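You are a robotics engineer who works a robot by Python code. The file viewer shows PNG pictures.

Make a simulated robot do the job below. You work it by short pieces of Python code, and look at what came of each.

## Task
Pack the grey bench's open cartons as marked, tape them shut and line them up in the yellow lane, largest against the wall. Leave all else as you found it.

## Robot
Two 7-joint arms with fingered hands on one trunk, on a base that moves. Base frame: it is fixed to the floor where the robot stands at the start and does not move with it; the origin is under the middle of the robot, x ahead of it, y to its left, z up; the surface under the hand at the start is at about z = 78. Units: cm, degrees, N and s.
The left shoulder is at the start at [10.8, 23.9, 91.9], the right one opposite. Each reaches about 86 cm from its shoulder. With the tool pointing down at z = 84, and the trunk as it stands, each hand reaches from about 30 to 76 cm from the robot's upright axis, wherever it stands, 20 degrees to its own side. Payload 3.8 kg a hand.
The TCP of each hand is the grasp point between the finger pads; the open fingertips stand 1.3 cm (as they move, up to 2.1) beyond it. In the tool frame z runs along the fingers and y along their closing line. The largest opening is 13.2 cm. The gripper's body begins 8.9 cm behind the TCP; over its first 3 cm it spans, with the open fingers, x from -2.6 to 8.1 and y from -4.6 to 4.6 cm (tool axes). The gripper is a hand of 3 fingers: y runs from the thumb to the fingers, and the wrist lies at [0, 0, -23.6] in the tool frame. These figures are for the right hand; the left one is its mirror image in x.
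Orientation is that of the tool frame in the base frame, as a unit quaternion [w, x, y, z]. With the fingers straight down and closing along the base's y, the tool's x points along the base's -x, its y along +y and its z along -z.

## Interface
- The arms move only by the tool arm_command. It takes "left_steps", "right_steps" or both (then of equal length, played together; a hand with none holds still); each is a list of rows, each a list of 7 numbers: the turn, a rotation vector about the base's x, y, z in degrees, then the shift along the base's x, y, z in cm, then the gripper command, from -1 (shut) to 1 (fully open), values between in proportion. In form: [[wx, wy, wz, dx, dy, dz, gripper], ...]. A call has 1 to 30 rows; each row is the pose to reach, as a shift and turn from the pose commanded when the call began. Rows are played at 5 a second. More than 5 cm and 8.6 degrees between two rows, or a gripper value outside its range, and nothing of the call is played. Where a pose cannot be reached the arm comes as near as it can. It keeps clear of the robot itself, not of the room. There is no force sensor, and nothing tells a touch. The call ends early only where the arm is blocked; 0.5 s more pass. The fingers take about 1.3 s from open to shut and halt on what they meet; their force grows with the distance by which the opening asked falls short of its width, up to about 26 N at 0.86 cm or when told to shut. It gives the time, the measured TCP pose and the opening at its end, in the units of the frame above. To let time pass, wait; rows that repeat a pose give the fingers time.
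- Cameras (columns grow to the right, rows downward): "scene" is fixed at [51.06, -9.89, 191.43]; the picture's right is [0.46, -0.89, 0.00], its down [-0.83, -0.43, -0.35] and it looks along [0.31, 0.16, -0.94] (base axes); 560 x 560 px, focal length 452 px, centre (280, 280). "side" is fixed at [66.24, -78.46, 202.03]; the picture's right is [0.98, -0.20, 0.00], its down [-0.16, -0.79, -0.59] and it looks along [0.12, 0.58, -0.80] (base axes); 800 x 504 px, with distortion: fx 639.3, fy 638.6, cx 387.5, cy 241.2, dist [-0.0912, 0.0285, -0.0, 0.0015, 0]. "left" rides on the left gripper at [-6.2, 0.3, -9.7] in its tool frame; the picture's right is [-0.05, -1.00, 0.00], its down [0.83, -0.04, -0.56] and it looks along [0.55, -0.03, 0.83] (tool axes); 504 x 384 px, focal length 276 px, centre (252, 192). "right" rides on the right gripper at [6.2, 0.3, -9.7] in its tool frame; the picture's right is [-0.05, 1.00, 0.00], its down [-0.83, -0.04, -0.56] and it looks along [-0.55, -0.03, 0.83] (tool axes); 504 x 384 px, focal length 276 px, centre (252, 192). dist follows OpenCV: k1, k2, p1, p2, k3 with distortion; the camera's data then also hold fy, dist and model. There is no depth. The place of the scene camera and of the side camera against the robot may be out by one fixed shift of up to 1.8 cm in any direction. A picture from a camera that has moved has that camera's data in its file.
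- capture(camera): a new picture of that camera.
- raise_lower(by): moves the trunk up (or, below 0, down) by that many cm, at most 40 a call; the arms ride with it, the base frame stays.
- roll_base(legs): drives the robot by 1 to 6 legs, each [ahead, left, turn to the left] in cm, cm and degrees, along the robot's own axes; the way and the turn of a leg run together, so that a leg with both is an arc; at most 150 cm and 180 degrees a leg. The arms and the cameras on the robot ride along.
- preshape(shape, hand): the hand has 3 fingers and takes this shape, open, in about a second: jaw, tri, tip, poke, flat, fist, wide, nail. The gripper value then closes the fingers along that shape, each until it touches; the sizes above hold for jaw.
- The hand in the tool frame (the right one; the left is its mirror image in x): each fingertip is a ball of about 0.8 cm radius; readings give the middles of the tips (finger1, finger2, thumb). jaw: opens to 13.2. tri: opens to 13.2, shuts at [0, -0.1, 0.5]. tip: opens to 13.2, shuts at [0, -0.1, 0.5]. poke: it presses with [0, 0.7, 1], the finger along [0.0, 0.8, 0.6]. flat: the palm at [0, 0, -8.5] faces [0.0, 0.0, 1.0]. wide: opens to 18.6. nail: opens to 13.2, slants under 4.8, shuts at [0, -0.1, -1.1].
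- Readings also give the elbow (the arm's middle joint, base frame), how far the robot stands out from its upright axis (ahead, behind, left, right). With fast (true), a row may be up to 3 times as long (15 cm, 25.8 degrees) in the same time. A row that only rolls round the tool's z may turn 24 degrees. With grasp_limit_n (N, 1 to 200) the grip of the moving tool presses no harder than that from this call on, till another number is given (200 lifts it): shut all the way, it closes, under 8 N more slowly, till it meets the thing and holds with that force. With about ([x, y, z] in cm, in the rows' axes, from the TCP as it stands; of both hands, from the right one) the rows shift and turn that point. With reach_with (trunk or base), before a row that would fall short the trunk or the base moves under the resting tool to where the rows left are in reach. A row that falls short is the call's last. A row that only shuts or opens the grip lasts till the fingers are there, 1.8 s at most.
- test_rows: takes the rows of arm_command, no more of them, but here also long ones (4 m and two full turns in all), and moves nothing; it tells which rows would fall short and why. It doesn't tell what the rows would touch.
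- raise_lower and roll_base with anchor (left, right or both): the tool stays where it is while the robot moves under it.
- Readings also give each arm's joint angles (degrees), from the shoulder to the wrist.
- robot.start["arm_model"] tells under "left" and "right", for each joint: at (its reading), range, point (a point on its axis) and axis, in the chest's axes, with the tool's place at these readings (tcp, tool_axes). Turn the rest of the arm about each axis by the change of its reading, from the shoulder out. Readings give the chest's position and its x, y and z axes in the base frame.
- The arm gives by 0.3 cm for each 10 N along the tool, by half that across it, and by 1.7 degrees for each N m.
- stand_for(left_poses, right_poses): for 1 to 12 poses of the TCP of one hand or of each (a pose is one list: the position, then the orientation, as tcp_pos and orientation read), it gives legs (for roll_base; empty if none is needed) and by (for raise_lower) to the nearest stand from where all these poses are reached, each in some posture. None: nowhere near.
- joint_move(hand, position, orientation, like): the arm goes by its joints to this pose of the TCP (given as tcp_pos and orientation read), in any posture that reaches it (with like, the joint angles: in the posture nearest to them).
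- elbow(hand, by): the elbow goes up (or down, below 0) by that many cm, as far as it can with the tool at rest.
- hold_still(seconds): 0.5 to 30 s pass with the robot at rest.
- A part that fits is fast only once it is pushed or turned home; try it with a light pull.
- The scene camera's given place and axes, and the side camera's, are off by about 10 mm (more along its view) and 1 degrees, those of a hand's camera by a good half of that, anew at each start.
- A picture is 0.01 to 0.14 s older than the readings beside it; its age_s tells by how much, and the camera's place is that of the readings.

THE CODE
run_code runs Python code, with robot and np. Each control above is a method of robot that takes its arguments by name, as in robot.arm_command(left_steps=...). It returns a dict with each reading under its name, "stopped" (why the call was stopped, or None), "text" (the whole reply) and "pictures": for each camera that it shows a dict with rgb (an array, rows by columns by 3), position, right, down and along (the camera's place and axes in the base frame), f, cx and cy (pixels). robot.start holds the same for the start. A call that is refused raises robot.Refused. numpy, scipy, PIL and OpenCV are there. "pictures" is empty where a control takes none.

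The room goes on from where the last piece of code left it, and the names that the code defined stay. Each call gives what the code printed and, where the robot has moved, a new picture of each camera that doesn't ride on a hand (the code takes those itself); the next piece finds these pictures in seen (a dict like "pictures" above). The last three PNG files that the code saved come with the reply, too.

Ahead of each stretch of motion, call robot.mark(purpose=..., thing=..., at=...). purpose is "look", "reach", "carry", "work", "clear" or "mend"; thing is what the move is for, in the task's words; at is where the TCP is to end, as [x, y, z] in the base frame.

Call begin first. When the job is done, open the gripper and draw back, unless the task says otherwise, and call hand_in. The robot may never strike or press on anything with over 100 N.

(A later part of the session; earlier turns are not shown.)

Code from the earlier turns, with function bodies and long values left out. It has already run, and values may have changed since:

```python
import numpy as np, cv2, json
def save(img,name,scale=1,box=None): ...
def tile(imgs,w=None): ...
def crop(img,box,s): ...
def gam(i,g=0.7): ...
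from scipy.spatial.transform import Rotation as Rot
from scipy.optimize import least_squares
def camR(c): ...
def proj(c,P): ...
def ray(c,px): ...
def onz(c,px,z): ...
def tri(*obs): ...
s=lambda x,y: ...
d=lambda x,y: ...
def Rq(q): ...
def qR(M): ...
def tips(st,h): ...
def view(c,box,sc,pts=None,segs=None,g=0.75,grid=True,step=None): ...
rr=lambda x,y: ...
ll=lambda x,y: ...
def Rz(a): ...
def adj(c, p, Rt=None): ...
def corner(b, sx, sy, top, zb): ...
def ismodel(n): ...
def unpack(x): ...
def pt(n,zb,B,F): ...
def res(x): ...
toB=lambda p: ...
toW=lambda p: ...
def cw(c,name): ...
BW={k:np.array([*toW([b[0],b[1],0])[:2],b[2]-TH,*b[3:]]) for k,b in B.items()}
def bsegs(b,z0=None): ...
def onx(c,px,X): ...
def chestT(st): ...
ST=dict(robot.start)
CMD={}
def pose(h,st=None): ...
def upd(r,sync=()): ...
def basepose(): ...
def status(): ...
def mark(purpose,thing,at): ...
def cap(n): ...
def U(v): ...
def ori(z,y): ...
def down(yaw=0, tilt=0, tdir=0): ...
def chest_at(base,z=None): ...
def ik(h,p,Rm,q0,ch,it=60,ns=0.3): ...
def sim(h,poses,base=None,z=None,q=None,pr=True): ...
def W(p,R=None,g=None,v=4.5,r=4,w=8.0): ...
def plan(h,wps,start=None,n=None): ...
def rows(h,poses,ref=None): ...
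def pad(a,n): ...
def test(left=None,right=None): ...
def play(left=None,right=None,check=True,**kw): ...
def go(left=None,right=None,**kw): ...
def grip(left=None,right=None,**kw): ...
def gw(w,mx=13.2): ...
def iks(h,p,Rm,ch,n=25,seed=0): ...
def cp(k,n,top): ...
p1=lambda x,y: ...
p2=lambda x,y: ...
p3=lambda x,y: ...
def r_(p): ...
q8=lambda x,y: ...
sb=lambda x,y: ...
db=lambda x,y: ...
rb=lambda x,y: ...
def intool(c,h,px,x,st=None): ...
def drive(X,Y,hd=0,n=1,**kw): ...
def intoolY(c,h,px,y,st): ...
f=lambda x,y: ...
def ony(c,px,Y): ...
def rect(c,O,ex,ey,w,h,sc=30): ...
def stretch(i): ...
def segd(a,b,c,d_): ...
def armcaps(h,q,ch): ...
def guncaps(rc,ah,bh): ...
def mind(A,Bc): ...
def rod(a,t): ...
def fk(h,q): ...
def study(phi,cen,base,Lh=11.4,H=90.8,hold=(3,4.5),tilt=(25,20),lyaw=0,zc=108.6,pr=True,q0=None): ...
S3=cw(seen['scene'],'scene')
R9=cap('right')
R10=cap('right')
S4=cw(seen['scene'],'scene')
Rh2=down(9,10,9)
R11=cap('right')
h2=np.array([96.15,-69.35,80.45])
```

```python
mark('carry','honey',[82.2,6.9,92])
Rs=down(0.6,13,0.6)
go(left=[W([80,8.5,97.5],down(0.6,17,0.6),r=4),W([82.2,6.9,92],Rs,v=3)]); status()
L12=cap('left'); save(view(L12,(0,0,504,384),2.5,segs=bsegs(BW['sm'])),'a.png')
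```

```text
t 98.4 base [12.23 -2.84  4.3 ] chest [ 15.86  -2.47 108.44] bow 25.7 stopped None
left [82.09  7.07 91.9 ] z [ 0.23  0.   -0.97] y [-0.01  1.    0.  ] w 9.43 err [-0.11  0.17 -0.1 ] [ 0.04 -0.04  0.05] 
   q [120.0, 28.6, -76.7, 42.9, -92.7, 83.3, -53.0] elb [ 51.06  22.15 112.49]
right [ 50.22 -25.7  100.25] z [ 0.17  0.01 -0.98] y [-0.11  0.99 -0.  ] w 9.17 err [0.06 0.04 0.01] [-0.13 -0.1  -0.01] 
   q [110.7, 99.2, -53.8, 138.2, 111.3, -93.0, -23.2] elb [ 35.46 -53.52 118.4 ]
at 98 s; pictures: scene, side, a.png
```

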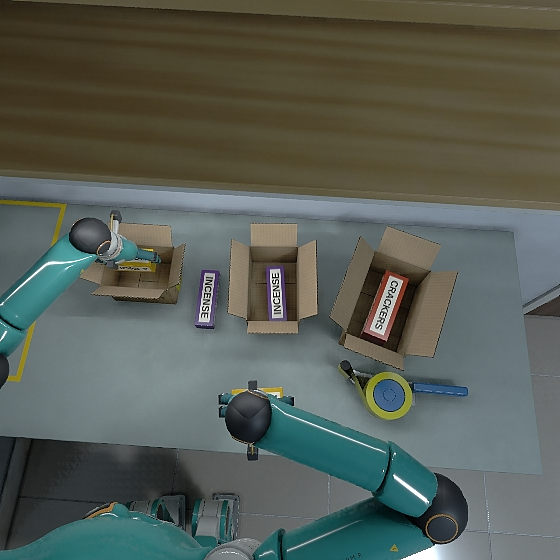

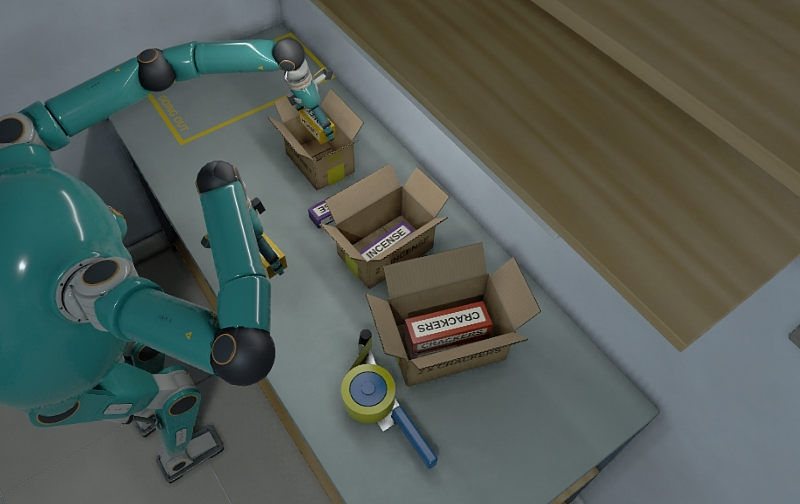

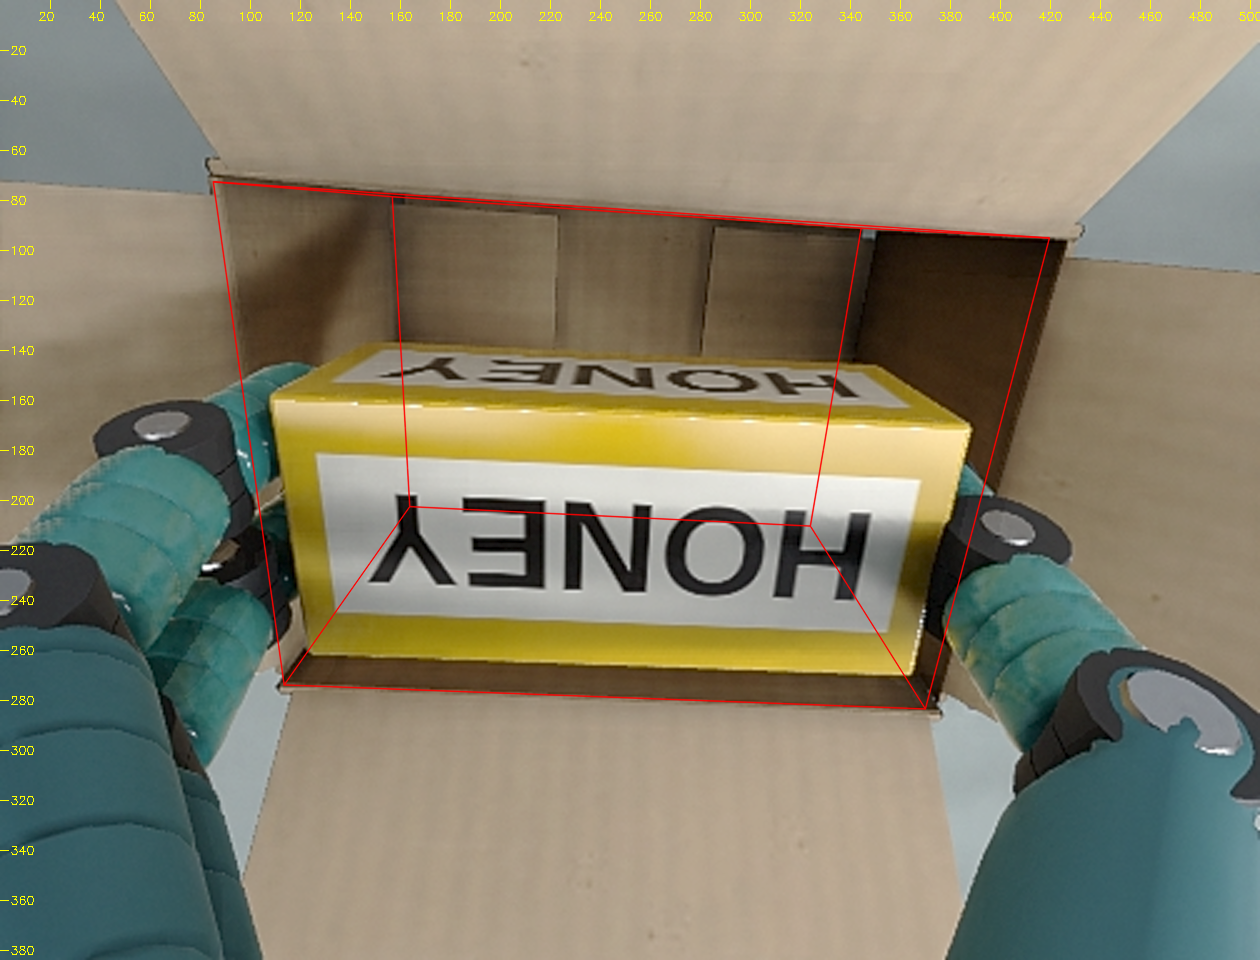

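```python
t=np.array([82.3,6.55,81.25])
mark('carry','honey',t)
go(left=[W(t+[0,0,3],v=3),W(t,v=1.4)])
mark('reach','small carton',t)
grip(left=1); status(); print(ST['left_fingertips'])
L13=cap('left'); save(view(L13,(0,0,504,384),2,segs=bsegs(BW['sm'])),'a.png')
```

```text
t 101.8 base [12.23 -2.84  4.3 ] chest [ 15.84  -2.48 108.45] bow 25.7 stopped None
left [82.1   6.66 81.26] z [ 0.23 -0.   -0.97] y [-0.01  1.   -0.  ] w 13.09 err [-0.2   0.11  0.01] [-0.21 -0.1   0.02] 
   q [111.3, 25.1, -79.2, 41.8, -96.0, 73.7, -51.8] elb [ 50.96  21.59 107.04]
right [ 50.19 -25.72 100.24] z [ 0.17  0.02 -0.98] y [-0.11  0.99 -0.  ] w 9.17 err [0.03 0.02 0.  ] [-0.02 -0.11 -0.  ] 
   q [110.7, 99.2, -53.8, 138.2, 111.3, -93.0, -23.2] elb [ 35.46 -53.52 118.4 ]
[[-1.2, 7.11, 0.58], [1.21, 7.2, 0.57], [-0.05, -7.24, 0.52]]
at 102 s; pictures: scene, side, a.png
```

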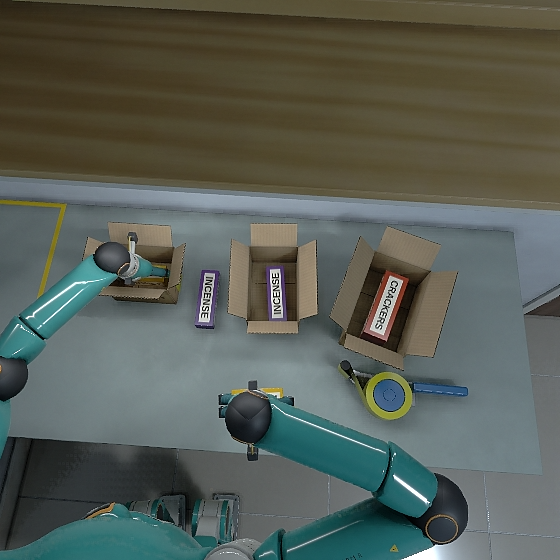

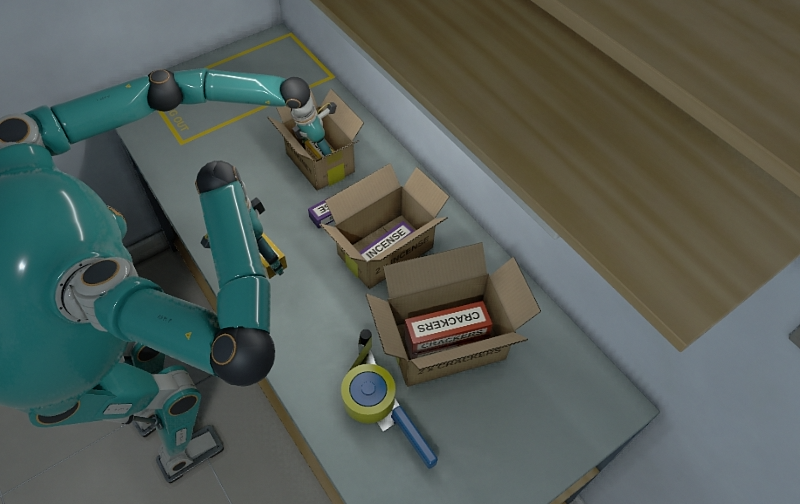

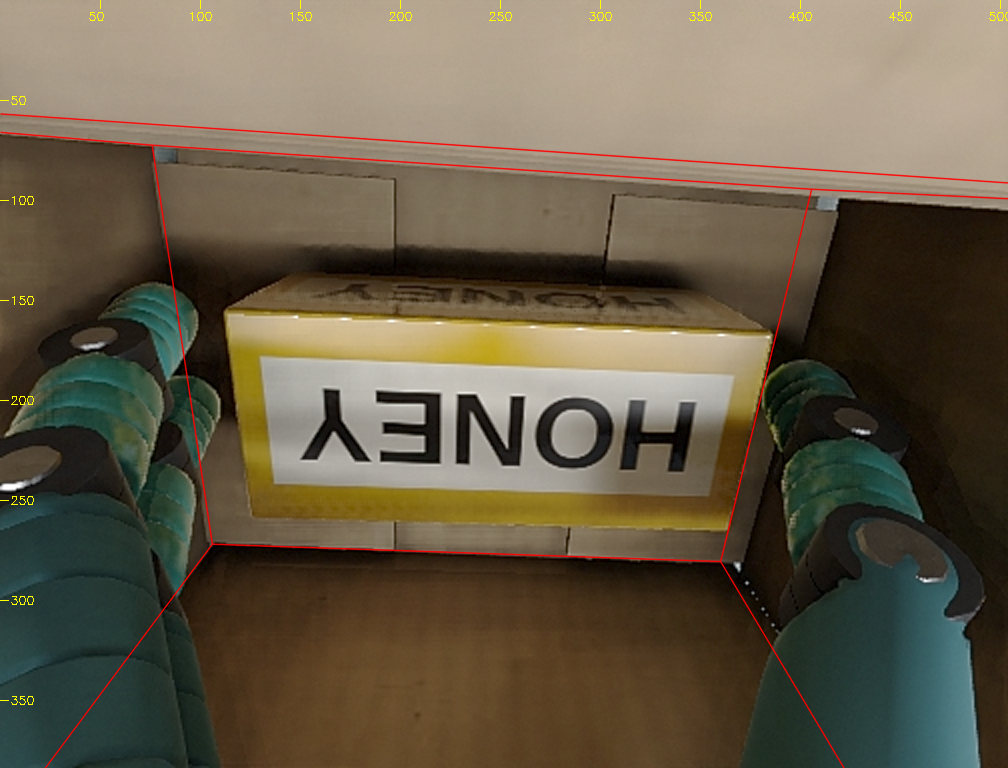

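```python
z=CMD['left'][0][2]+0.05
mark('carry','small carton',[71.2,9.7,z])
go(left=[W([76,9,z],down(32,13,32),v=2,w=6),W([71.4,9.7,z],down(72,13,72),v=2,w=6)])
L14=cap('left')
mark('clear','small carton',[62,26,99])
grip(left=gw(11.1))
p=CMD['left'][0]
go(left=[W([p[0],p[1],97],v=3.5,r=3),W([62,30,99],down(50,0,0))]); status()
S5=cw(seen['scene'],'scene') if False else cap('scene'); D5=cap('side')
BW['sm']=np.array([71.0,9.0,162,16.0,11.1,11.0])
save(tile([view(S5,(60,230,230,370),5.5,segs=bsegs(BW['sm'])),view(D5,(220,100,360,240),5.5,segs=bsegs(BW['sm']))]),'a.png')
```

```text
t 109.6 base [12.22 -2.85  4.3 ] chest [ 15.75  -2.55 109.  ] bow 25.1 stopped None
left [61.92 30.03 98.83] z [ 0. -0. -1.] y [-0.77  0.64 -0.  ] w 11.08 err [-0.08  0.03 -0.17] [-0.09 -0.14  0.18] 
   q [109.7, 78.9, -64.7, 95.8, -78.0, 100.7, 0.0] elb [ 37.85  46.87 116.75]
right [ 50.2  -25.73 100.25] z [ 0.17  0.02 -0.98] y [-0.11  0.99 -0.  ] w 9.17 err [0.04 0.01 0.01] [-0.02 -0.11 -0.  ] 
   q [109.7, 99.1, -54.5, 138.5, 110.4, -92.1, -23.3] elb [ 35.3  -53.76 119.39]
at 110 s; pictures: scene, side, a.png
```

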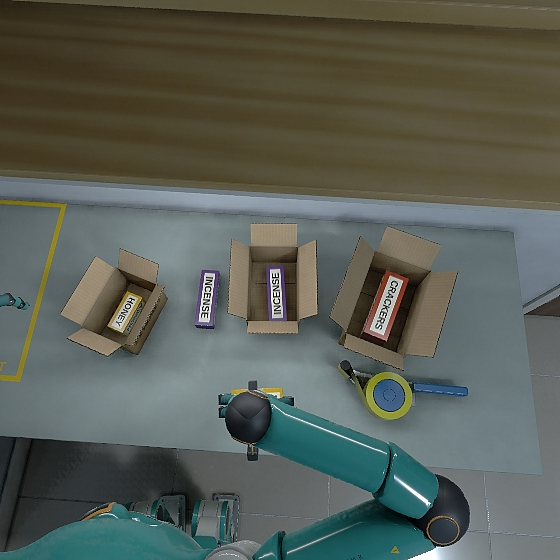

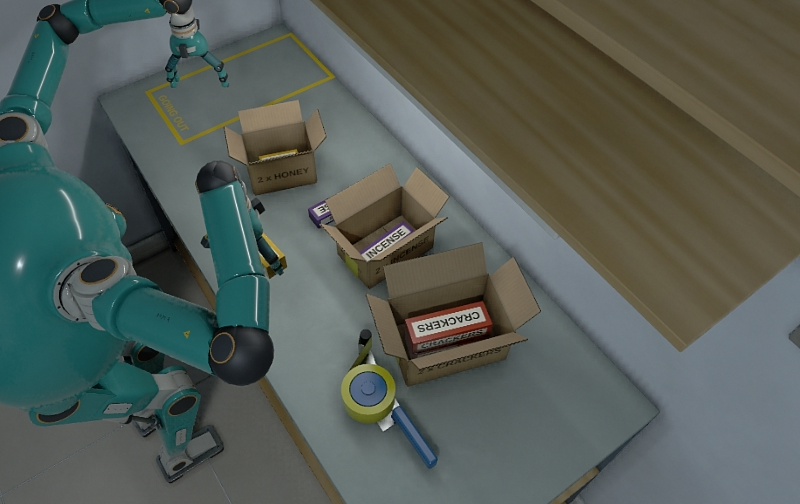

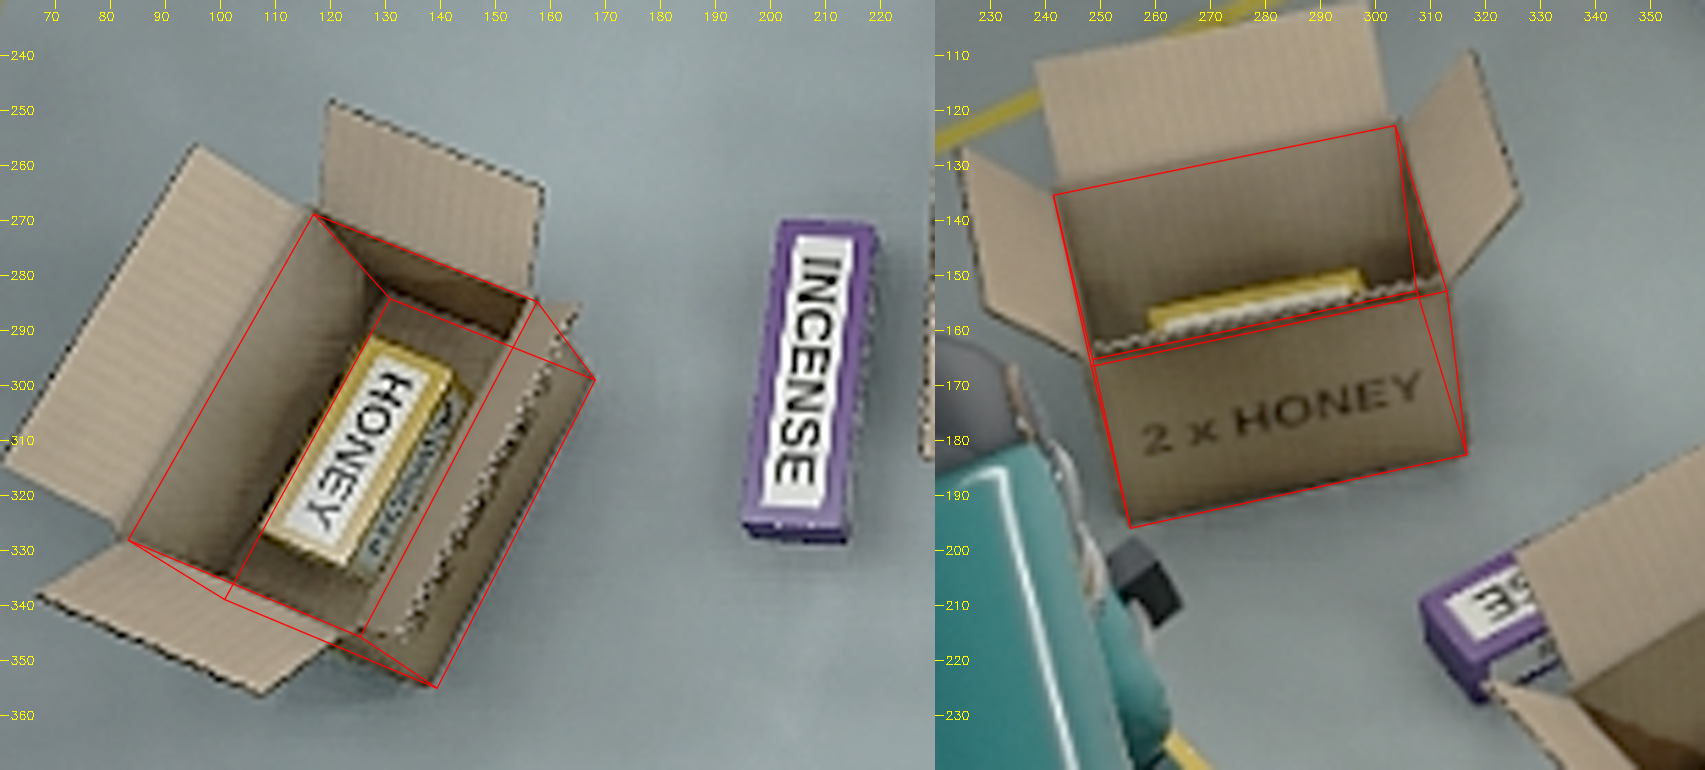

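```python
t=np.array([71.4,9.9,84.85]); Rs2=down(72,9,72)
mark('carry','honey',t)
go(right=[W([69.5,6,98],down(66,15,55),r=4),W(t+[0,0,7.5],Rs2,v=3)]); status()
R12=cap('right'); save(view(R12,(0,0,504,384),2,segs=bsegs(BW['sm'])),'a.png')
```

```text
t 112.4 base [12.23 -2.84  4.3 ] chest [ 15.77  -2.54 108.98] bow 25.1 stopped None
left [61.94 30.   98.8 ] z [ 0.  0. -1.] y [-0.77  0.64 -0.  ] w 11.08 err [-0.06 -0.   -0.2 ] [ 0.03 -0.11  0.34] 
   q [109.9, 78.7, -64.8, 95.8, -78.1, 100.8, 0.3] elb [ 37.98  46.6  116.44]
right [71.51  9.96 92.38] z [ 0.05  0.15 -0.99] y [-0.95  0.3   0.  ] w 9.17 err [0.11 0.06 0.03] [0.05 0.1  0.46] 
   q [117.4, 21.3, -66.0, 53.1, 88.5, -89.5, -100.9] elb [ 53.7  -18.07 111.61]
at 112 s; pictures: scene, side, a.png
```

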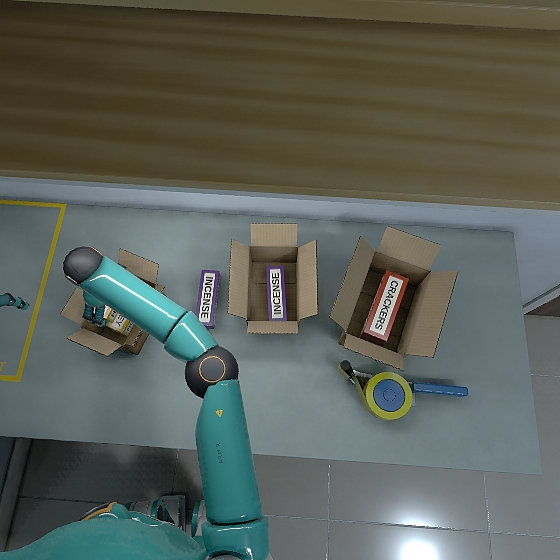

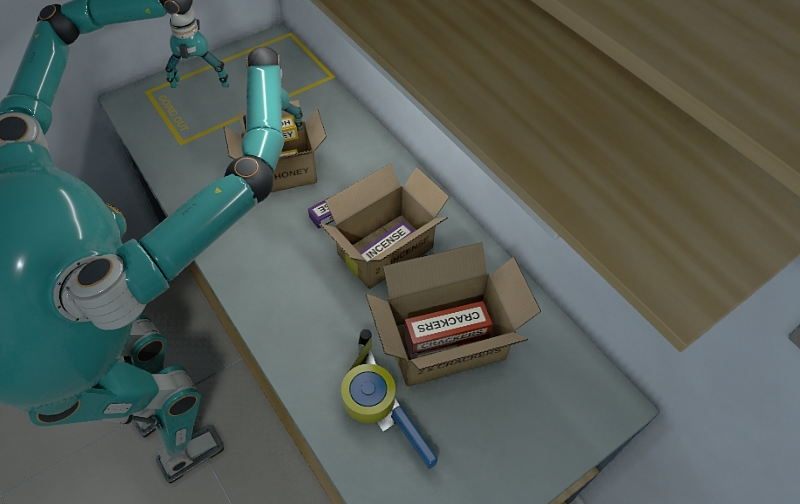

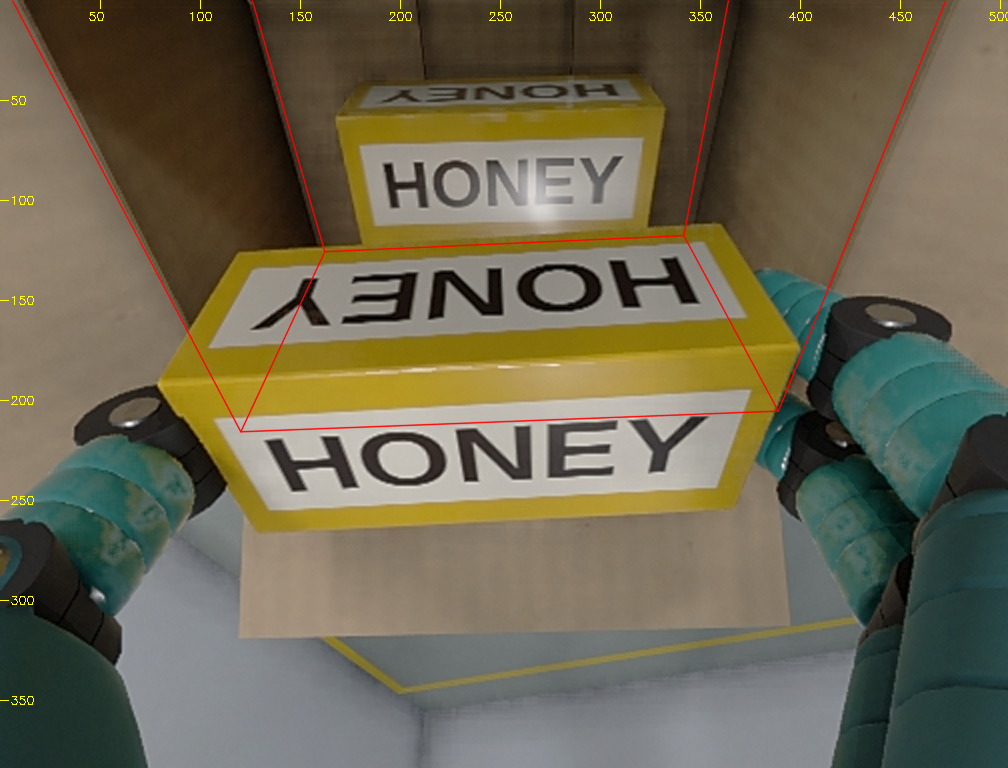

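```python
def pnp(c,obj,px,p0,R0):
    def r_(x): return (proj(c,p0+x[:3]+np.array(obj)@(Rot.from_rotvec(x[3:]).as_matrix()@R0).T)-np.array(px)).ravel()
    so=least_squares(r_,np.zeros(6)); return p0+so.x[:3],Rot.from_rotvec(so.x[3:]).as_matrix()@R0,np.abs(so.fun).max()
obj=[(-2.22,-5,1.77),(-2.22,5,1.77),(2.22,-5,1.77),(2.22,5,1.77),(-2.22,-5,-1.77),(-2.22,5,-1.77)]
pp,RR,e=pnp(R12,obj,np.array([(158,385),(800,345),(258,532),(733,508),(240,252),(722,224)])/2,pose('right')[0],Rz(72))
print(pp-pose('right')[0],Rot.from_matrix(Rz(-72)@RR).as_rotvec(degrees=True),e)
low=min((pp+RR@np.array([a,b,-1.77]))[2] for a in(-2.22,2.22) for b in(-5,5))-pose('right')[0][2]; print('low',low)
print('honey1',[onz(R12,np.array(a)/2,82.3) for a in[(337,117),(664,105)]])
t=np.array([71.25,9.85,82.35-low])
go(right=[W(t,v=2)]); grip(right=gw(10.9)); print(ST['right_fingertips'])
R13=cap('right'); save(view(R13,(0,0,504,384),2,segs=bsegs(BW['sm'])),'a.png')
```

```text
[ 0.2   0.23 -0.29] [-0.43  2.34  0.86] 3.841877226275102
low -2.182216654814539
honey1 [array([75.27,  6.37, 82.3 ]), array([65.72,  9.6 , 82.3 ])]
[[1.2, 6.25, 0.45], [-1.22, 6.26, 0.54], [-0.04, -6.39, 0.36]]
at 115 s; pictures: scene, side, a.png
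```

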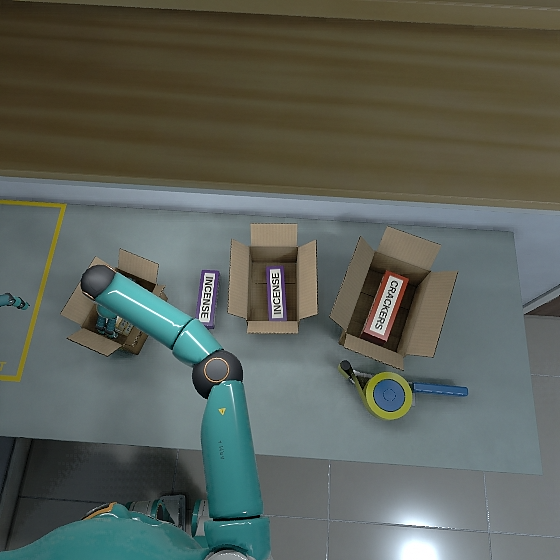

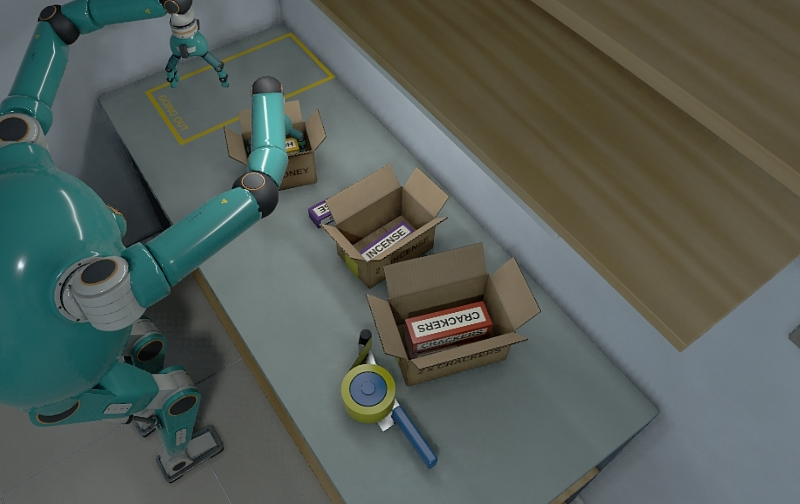

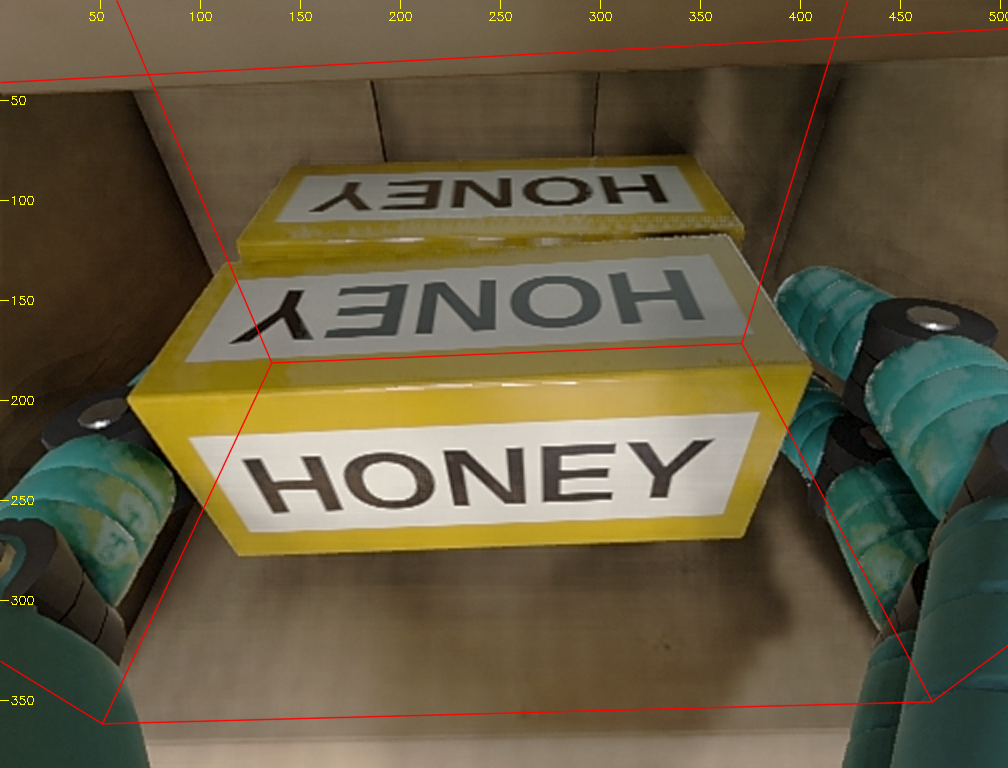

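```python
p=CMD['right'][0].copy()+[0.25,-0.08,0]
g1=np.array([73.2,-9.6,80.4]); Rg1=down(0.7,14,0.7)
mark('reach','incense',g1)
go(right=[W(p+[0,0,1.5],v=1.5,r=1),W([p[0]-0.5,p[1]-0.5,97],v=3.5,r=3),W([72,-9.6,96],down(12,14,8),gw(7.5),r=4),W(g1+[0,0,6],Rg1,v=3.5),W(g1,v=2)])
grip(right=-1); status(); print(ST['right_fingertips'])
R14=cap('right'); save(view(R14,(0,0,504,384),2,segs=bsegs(BW['in1'])),'a.png')
```

```text
t 121.6 base [12.23 -2.84  4.3 ] chest [ 16.03  -2.51 108.65] bow 25.6 stopped None
left [62.06 30.13 98.79] z [ 0.  0. -1.] y [-0.77  0.64 -0.  ] w 11.08 err [ 0.06  0.13 -0.21] [ 0.03 -0.11  0.34] 
   q [111.2, 79.1, -65.4, 95.8, -77.6, 101.1, 0.3] elb [ 38.18  46.52 116.05]
right [73.26 -9.66 80.32] z [ 0.24 -0.   -0.97] y [-0.01  1.   -0.01] w 4.05 err [ 0.06 -0.06 -0.08] [-0.33 -0.15  0.07] 
   q [101.2, 49.6, -74.0, 89.9, 72.4, -79.3, -22.0] elb [ 53.04 -35.44 106.4 ]
[[1.21, 2.86, 0.52], [-1.24, 2.77, 0.5], [-0.01, -2.9, 0.39]]
at 122 s; pictures: scene, side, a.png
```

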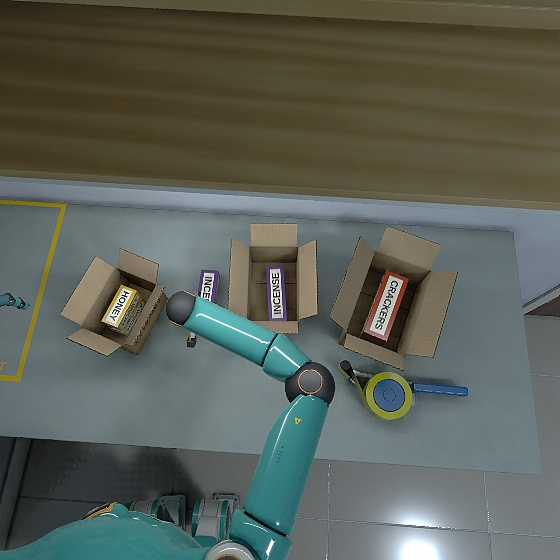

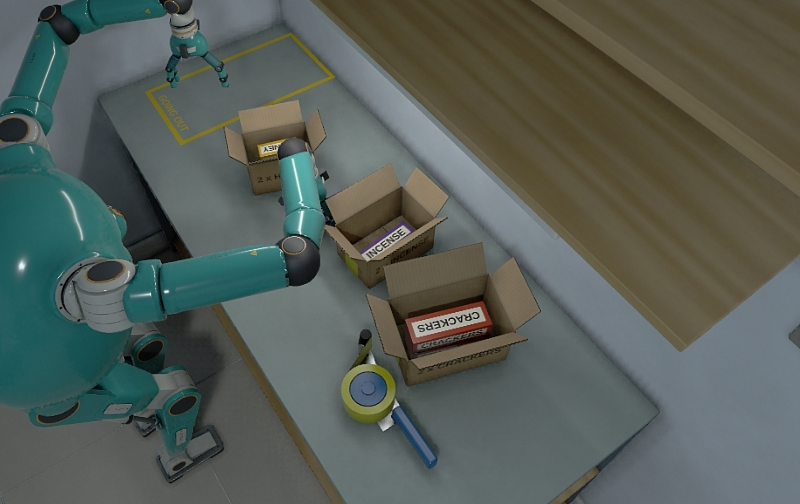

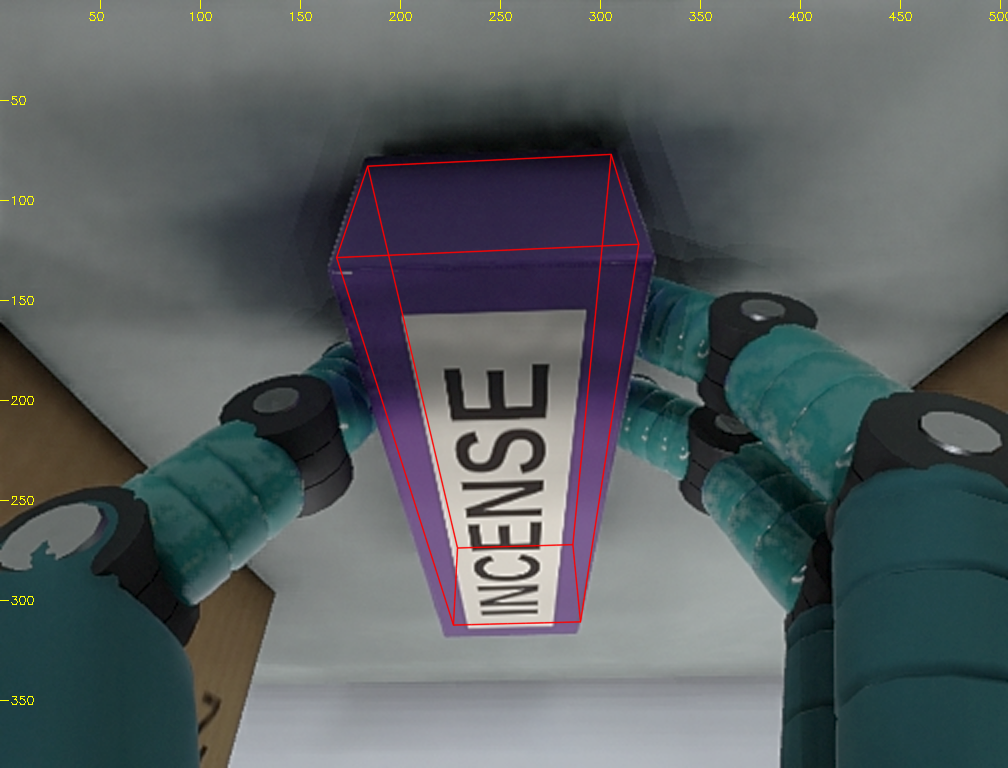

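```python
t=np.array([75.7,-27.15,86.3]); Rp=down(4,6.5,4)
mark('carry','incense',t)
go(right=[W(g1+[0,0,4],v=3),W([73.5,-10,98.5],r=3.5),W([75.7,-27.15,98.5],down(4,8,4),r=3.5),W(t+[0,0,3],Rp,v=3),W(t,v=1.4)])
grip(right=gw(5.6)); status(); print(ST['right_fingertips'])
BW['md']=np.array([79.4,-26.6,2.6,19.0,12.1,11.0])
R15=cap('right'); save(view(R15,(0,0,504,384),2,segs=bsegs(BW['md'])),'a.png')
```

```text
t 126.1 base [12.23 -2.84  4.3 ] chest [ 15.86  -2.45 108.74] bow 25.3 stopped None
left [62.05 30.13 98.79] z [ 0.  0. -1.] y [-0.77  0.64 -0.  ] w 11.08 err [ 0.05  0.13 -0.21] [ 0.03 -0.11  0.34] 
   q [111.2, 79.1, -66.2, 95.8, -77.5, 100.5, 0.2] elb [ 37.78  46.59 116.29]
right [ 75.74 -27.22  86.35] z [ 0.11  0.01 -0.99] y [-0.07  1.   -0.  ] w 5.48 err [ 0.04 -0.07  0.05] [-0.05  0.02  0.06] 
   q [99.0, 67.9, -67.2, 81.6, 87.4, -84.6, -53.1] elb [ 48.34 -44.88 109.76]
[[1.16, 3.52, 0.49], [-1.28, 3.6, 0.62], [-0.02, -3.62, 0.38]]
at 126 s; pictures: scene, side, a.png
```

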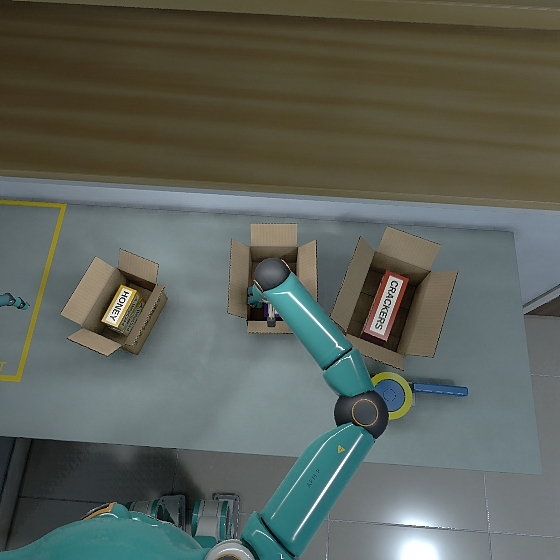

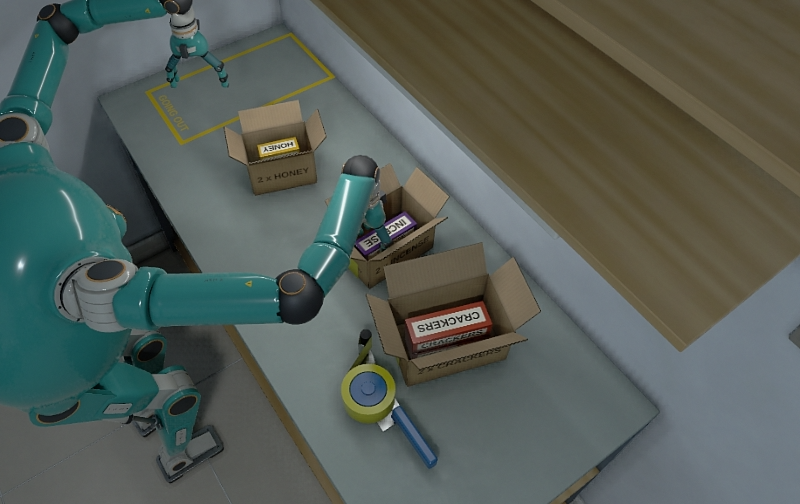

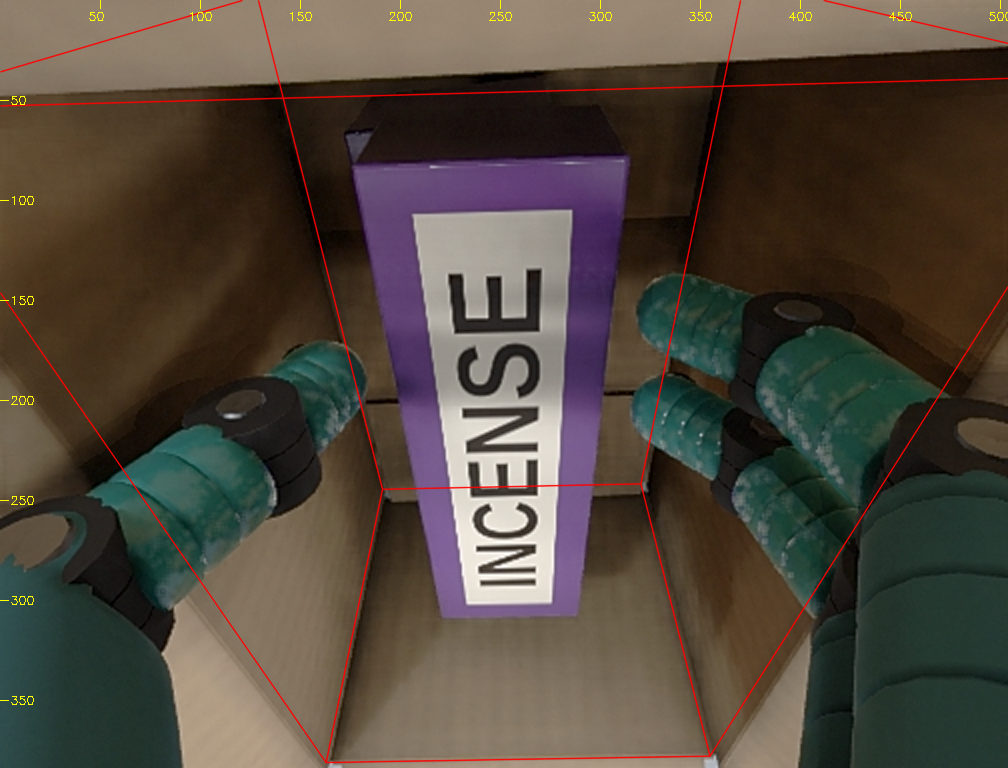

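```python
mark('carry','medium carton',[70.5,-20.9,86.3])
grip(right=gw(8.0)); print(ST['right_fingertips'])
z=CMD['right'][0][2]
go(right=[W([70.5,-20.9,z],down(-16.6,6.5,-16.6),v=1.8,w=5)])
mark('clear','medium carton',[66,-22,98])
grip(right=gw(3.5))
go(right=[W([70.5,-20.9,97],v=3.5,r=3),W([62,-22,99])]); status()
S6=cap('scene'); D6=cap('side'); R16=cap('right')
BW['md']=np.array([74,-22,-18,19.0,12.1,11.0]); BW['lg']=np.array([76,-54.2,-18,22.1,14,12.0]); BW['sm'][2]=-18
sg=sum([bsegs(BW[k]) for k in('sm','md','lg')],[])
save(view(S6,(50,210,480,400),4,segs=sg),'a.png'); save(view(D6,(210,90,560,400),4,segs=sg),'b.png'); save(view(R16,(0,0,504,384),2,segs=sg),'c.png')
```

```text
[[1.07, 4.35, 0.56], [-1.17, 4.45, 0.64], [-0.02, -3.46, 0.65]]
t 137.0 base [12.23 -2.84  4.3 ] chest [ 15.75  -2.46 108.81] bow 25.4 stopped None
left [62.05 30.13 98.81] z [ 0.  0. -1.] y [-0.77  0.64 -0.  ] w 11.08 err [ 0.05  0.13 -0.19] [ 0.03 -0.11  0.34] 
   q [111.3, 79.1, -66.2, 95.8, -77.5, 100.5, 0.2] elb [ 37.57  46.38 116.35]
right [ 62.04 -21.9   98.9 ] z [ 0.11 -0.03 -0.99] y [ 0.28  0.96 -0.  ] w 3.47 err [ 0.04  0.1  -0.1 ] [-0.19  0.01  0.43] 
   q [109.9, 76.8, -60.6, 112.1, 99.0, -100.1, -7.3] elb [ 45.75 -46.59 115.91]
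at 137 s; pictures: scene, side, a.png, b.png, c.png
```

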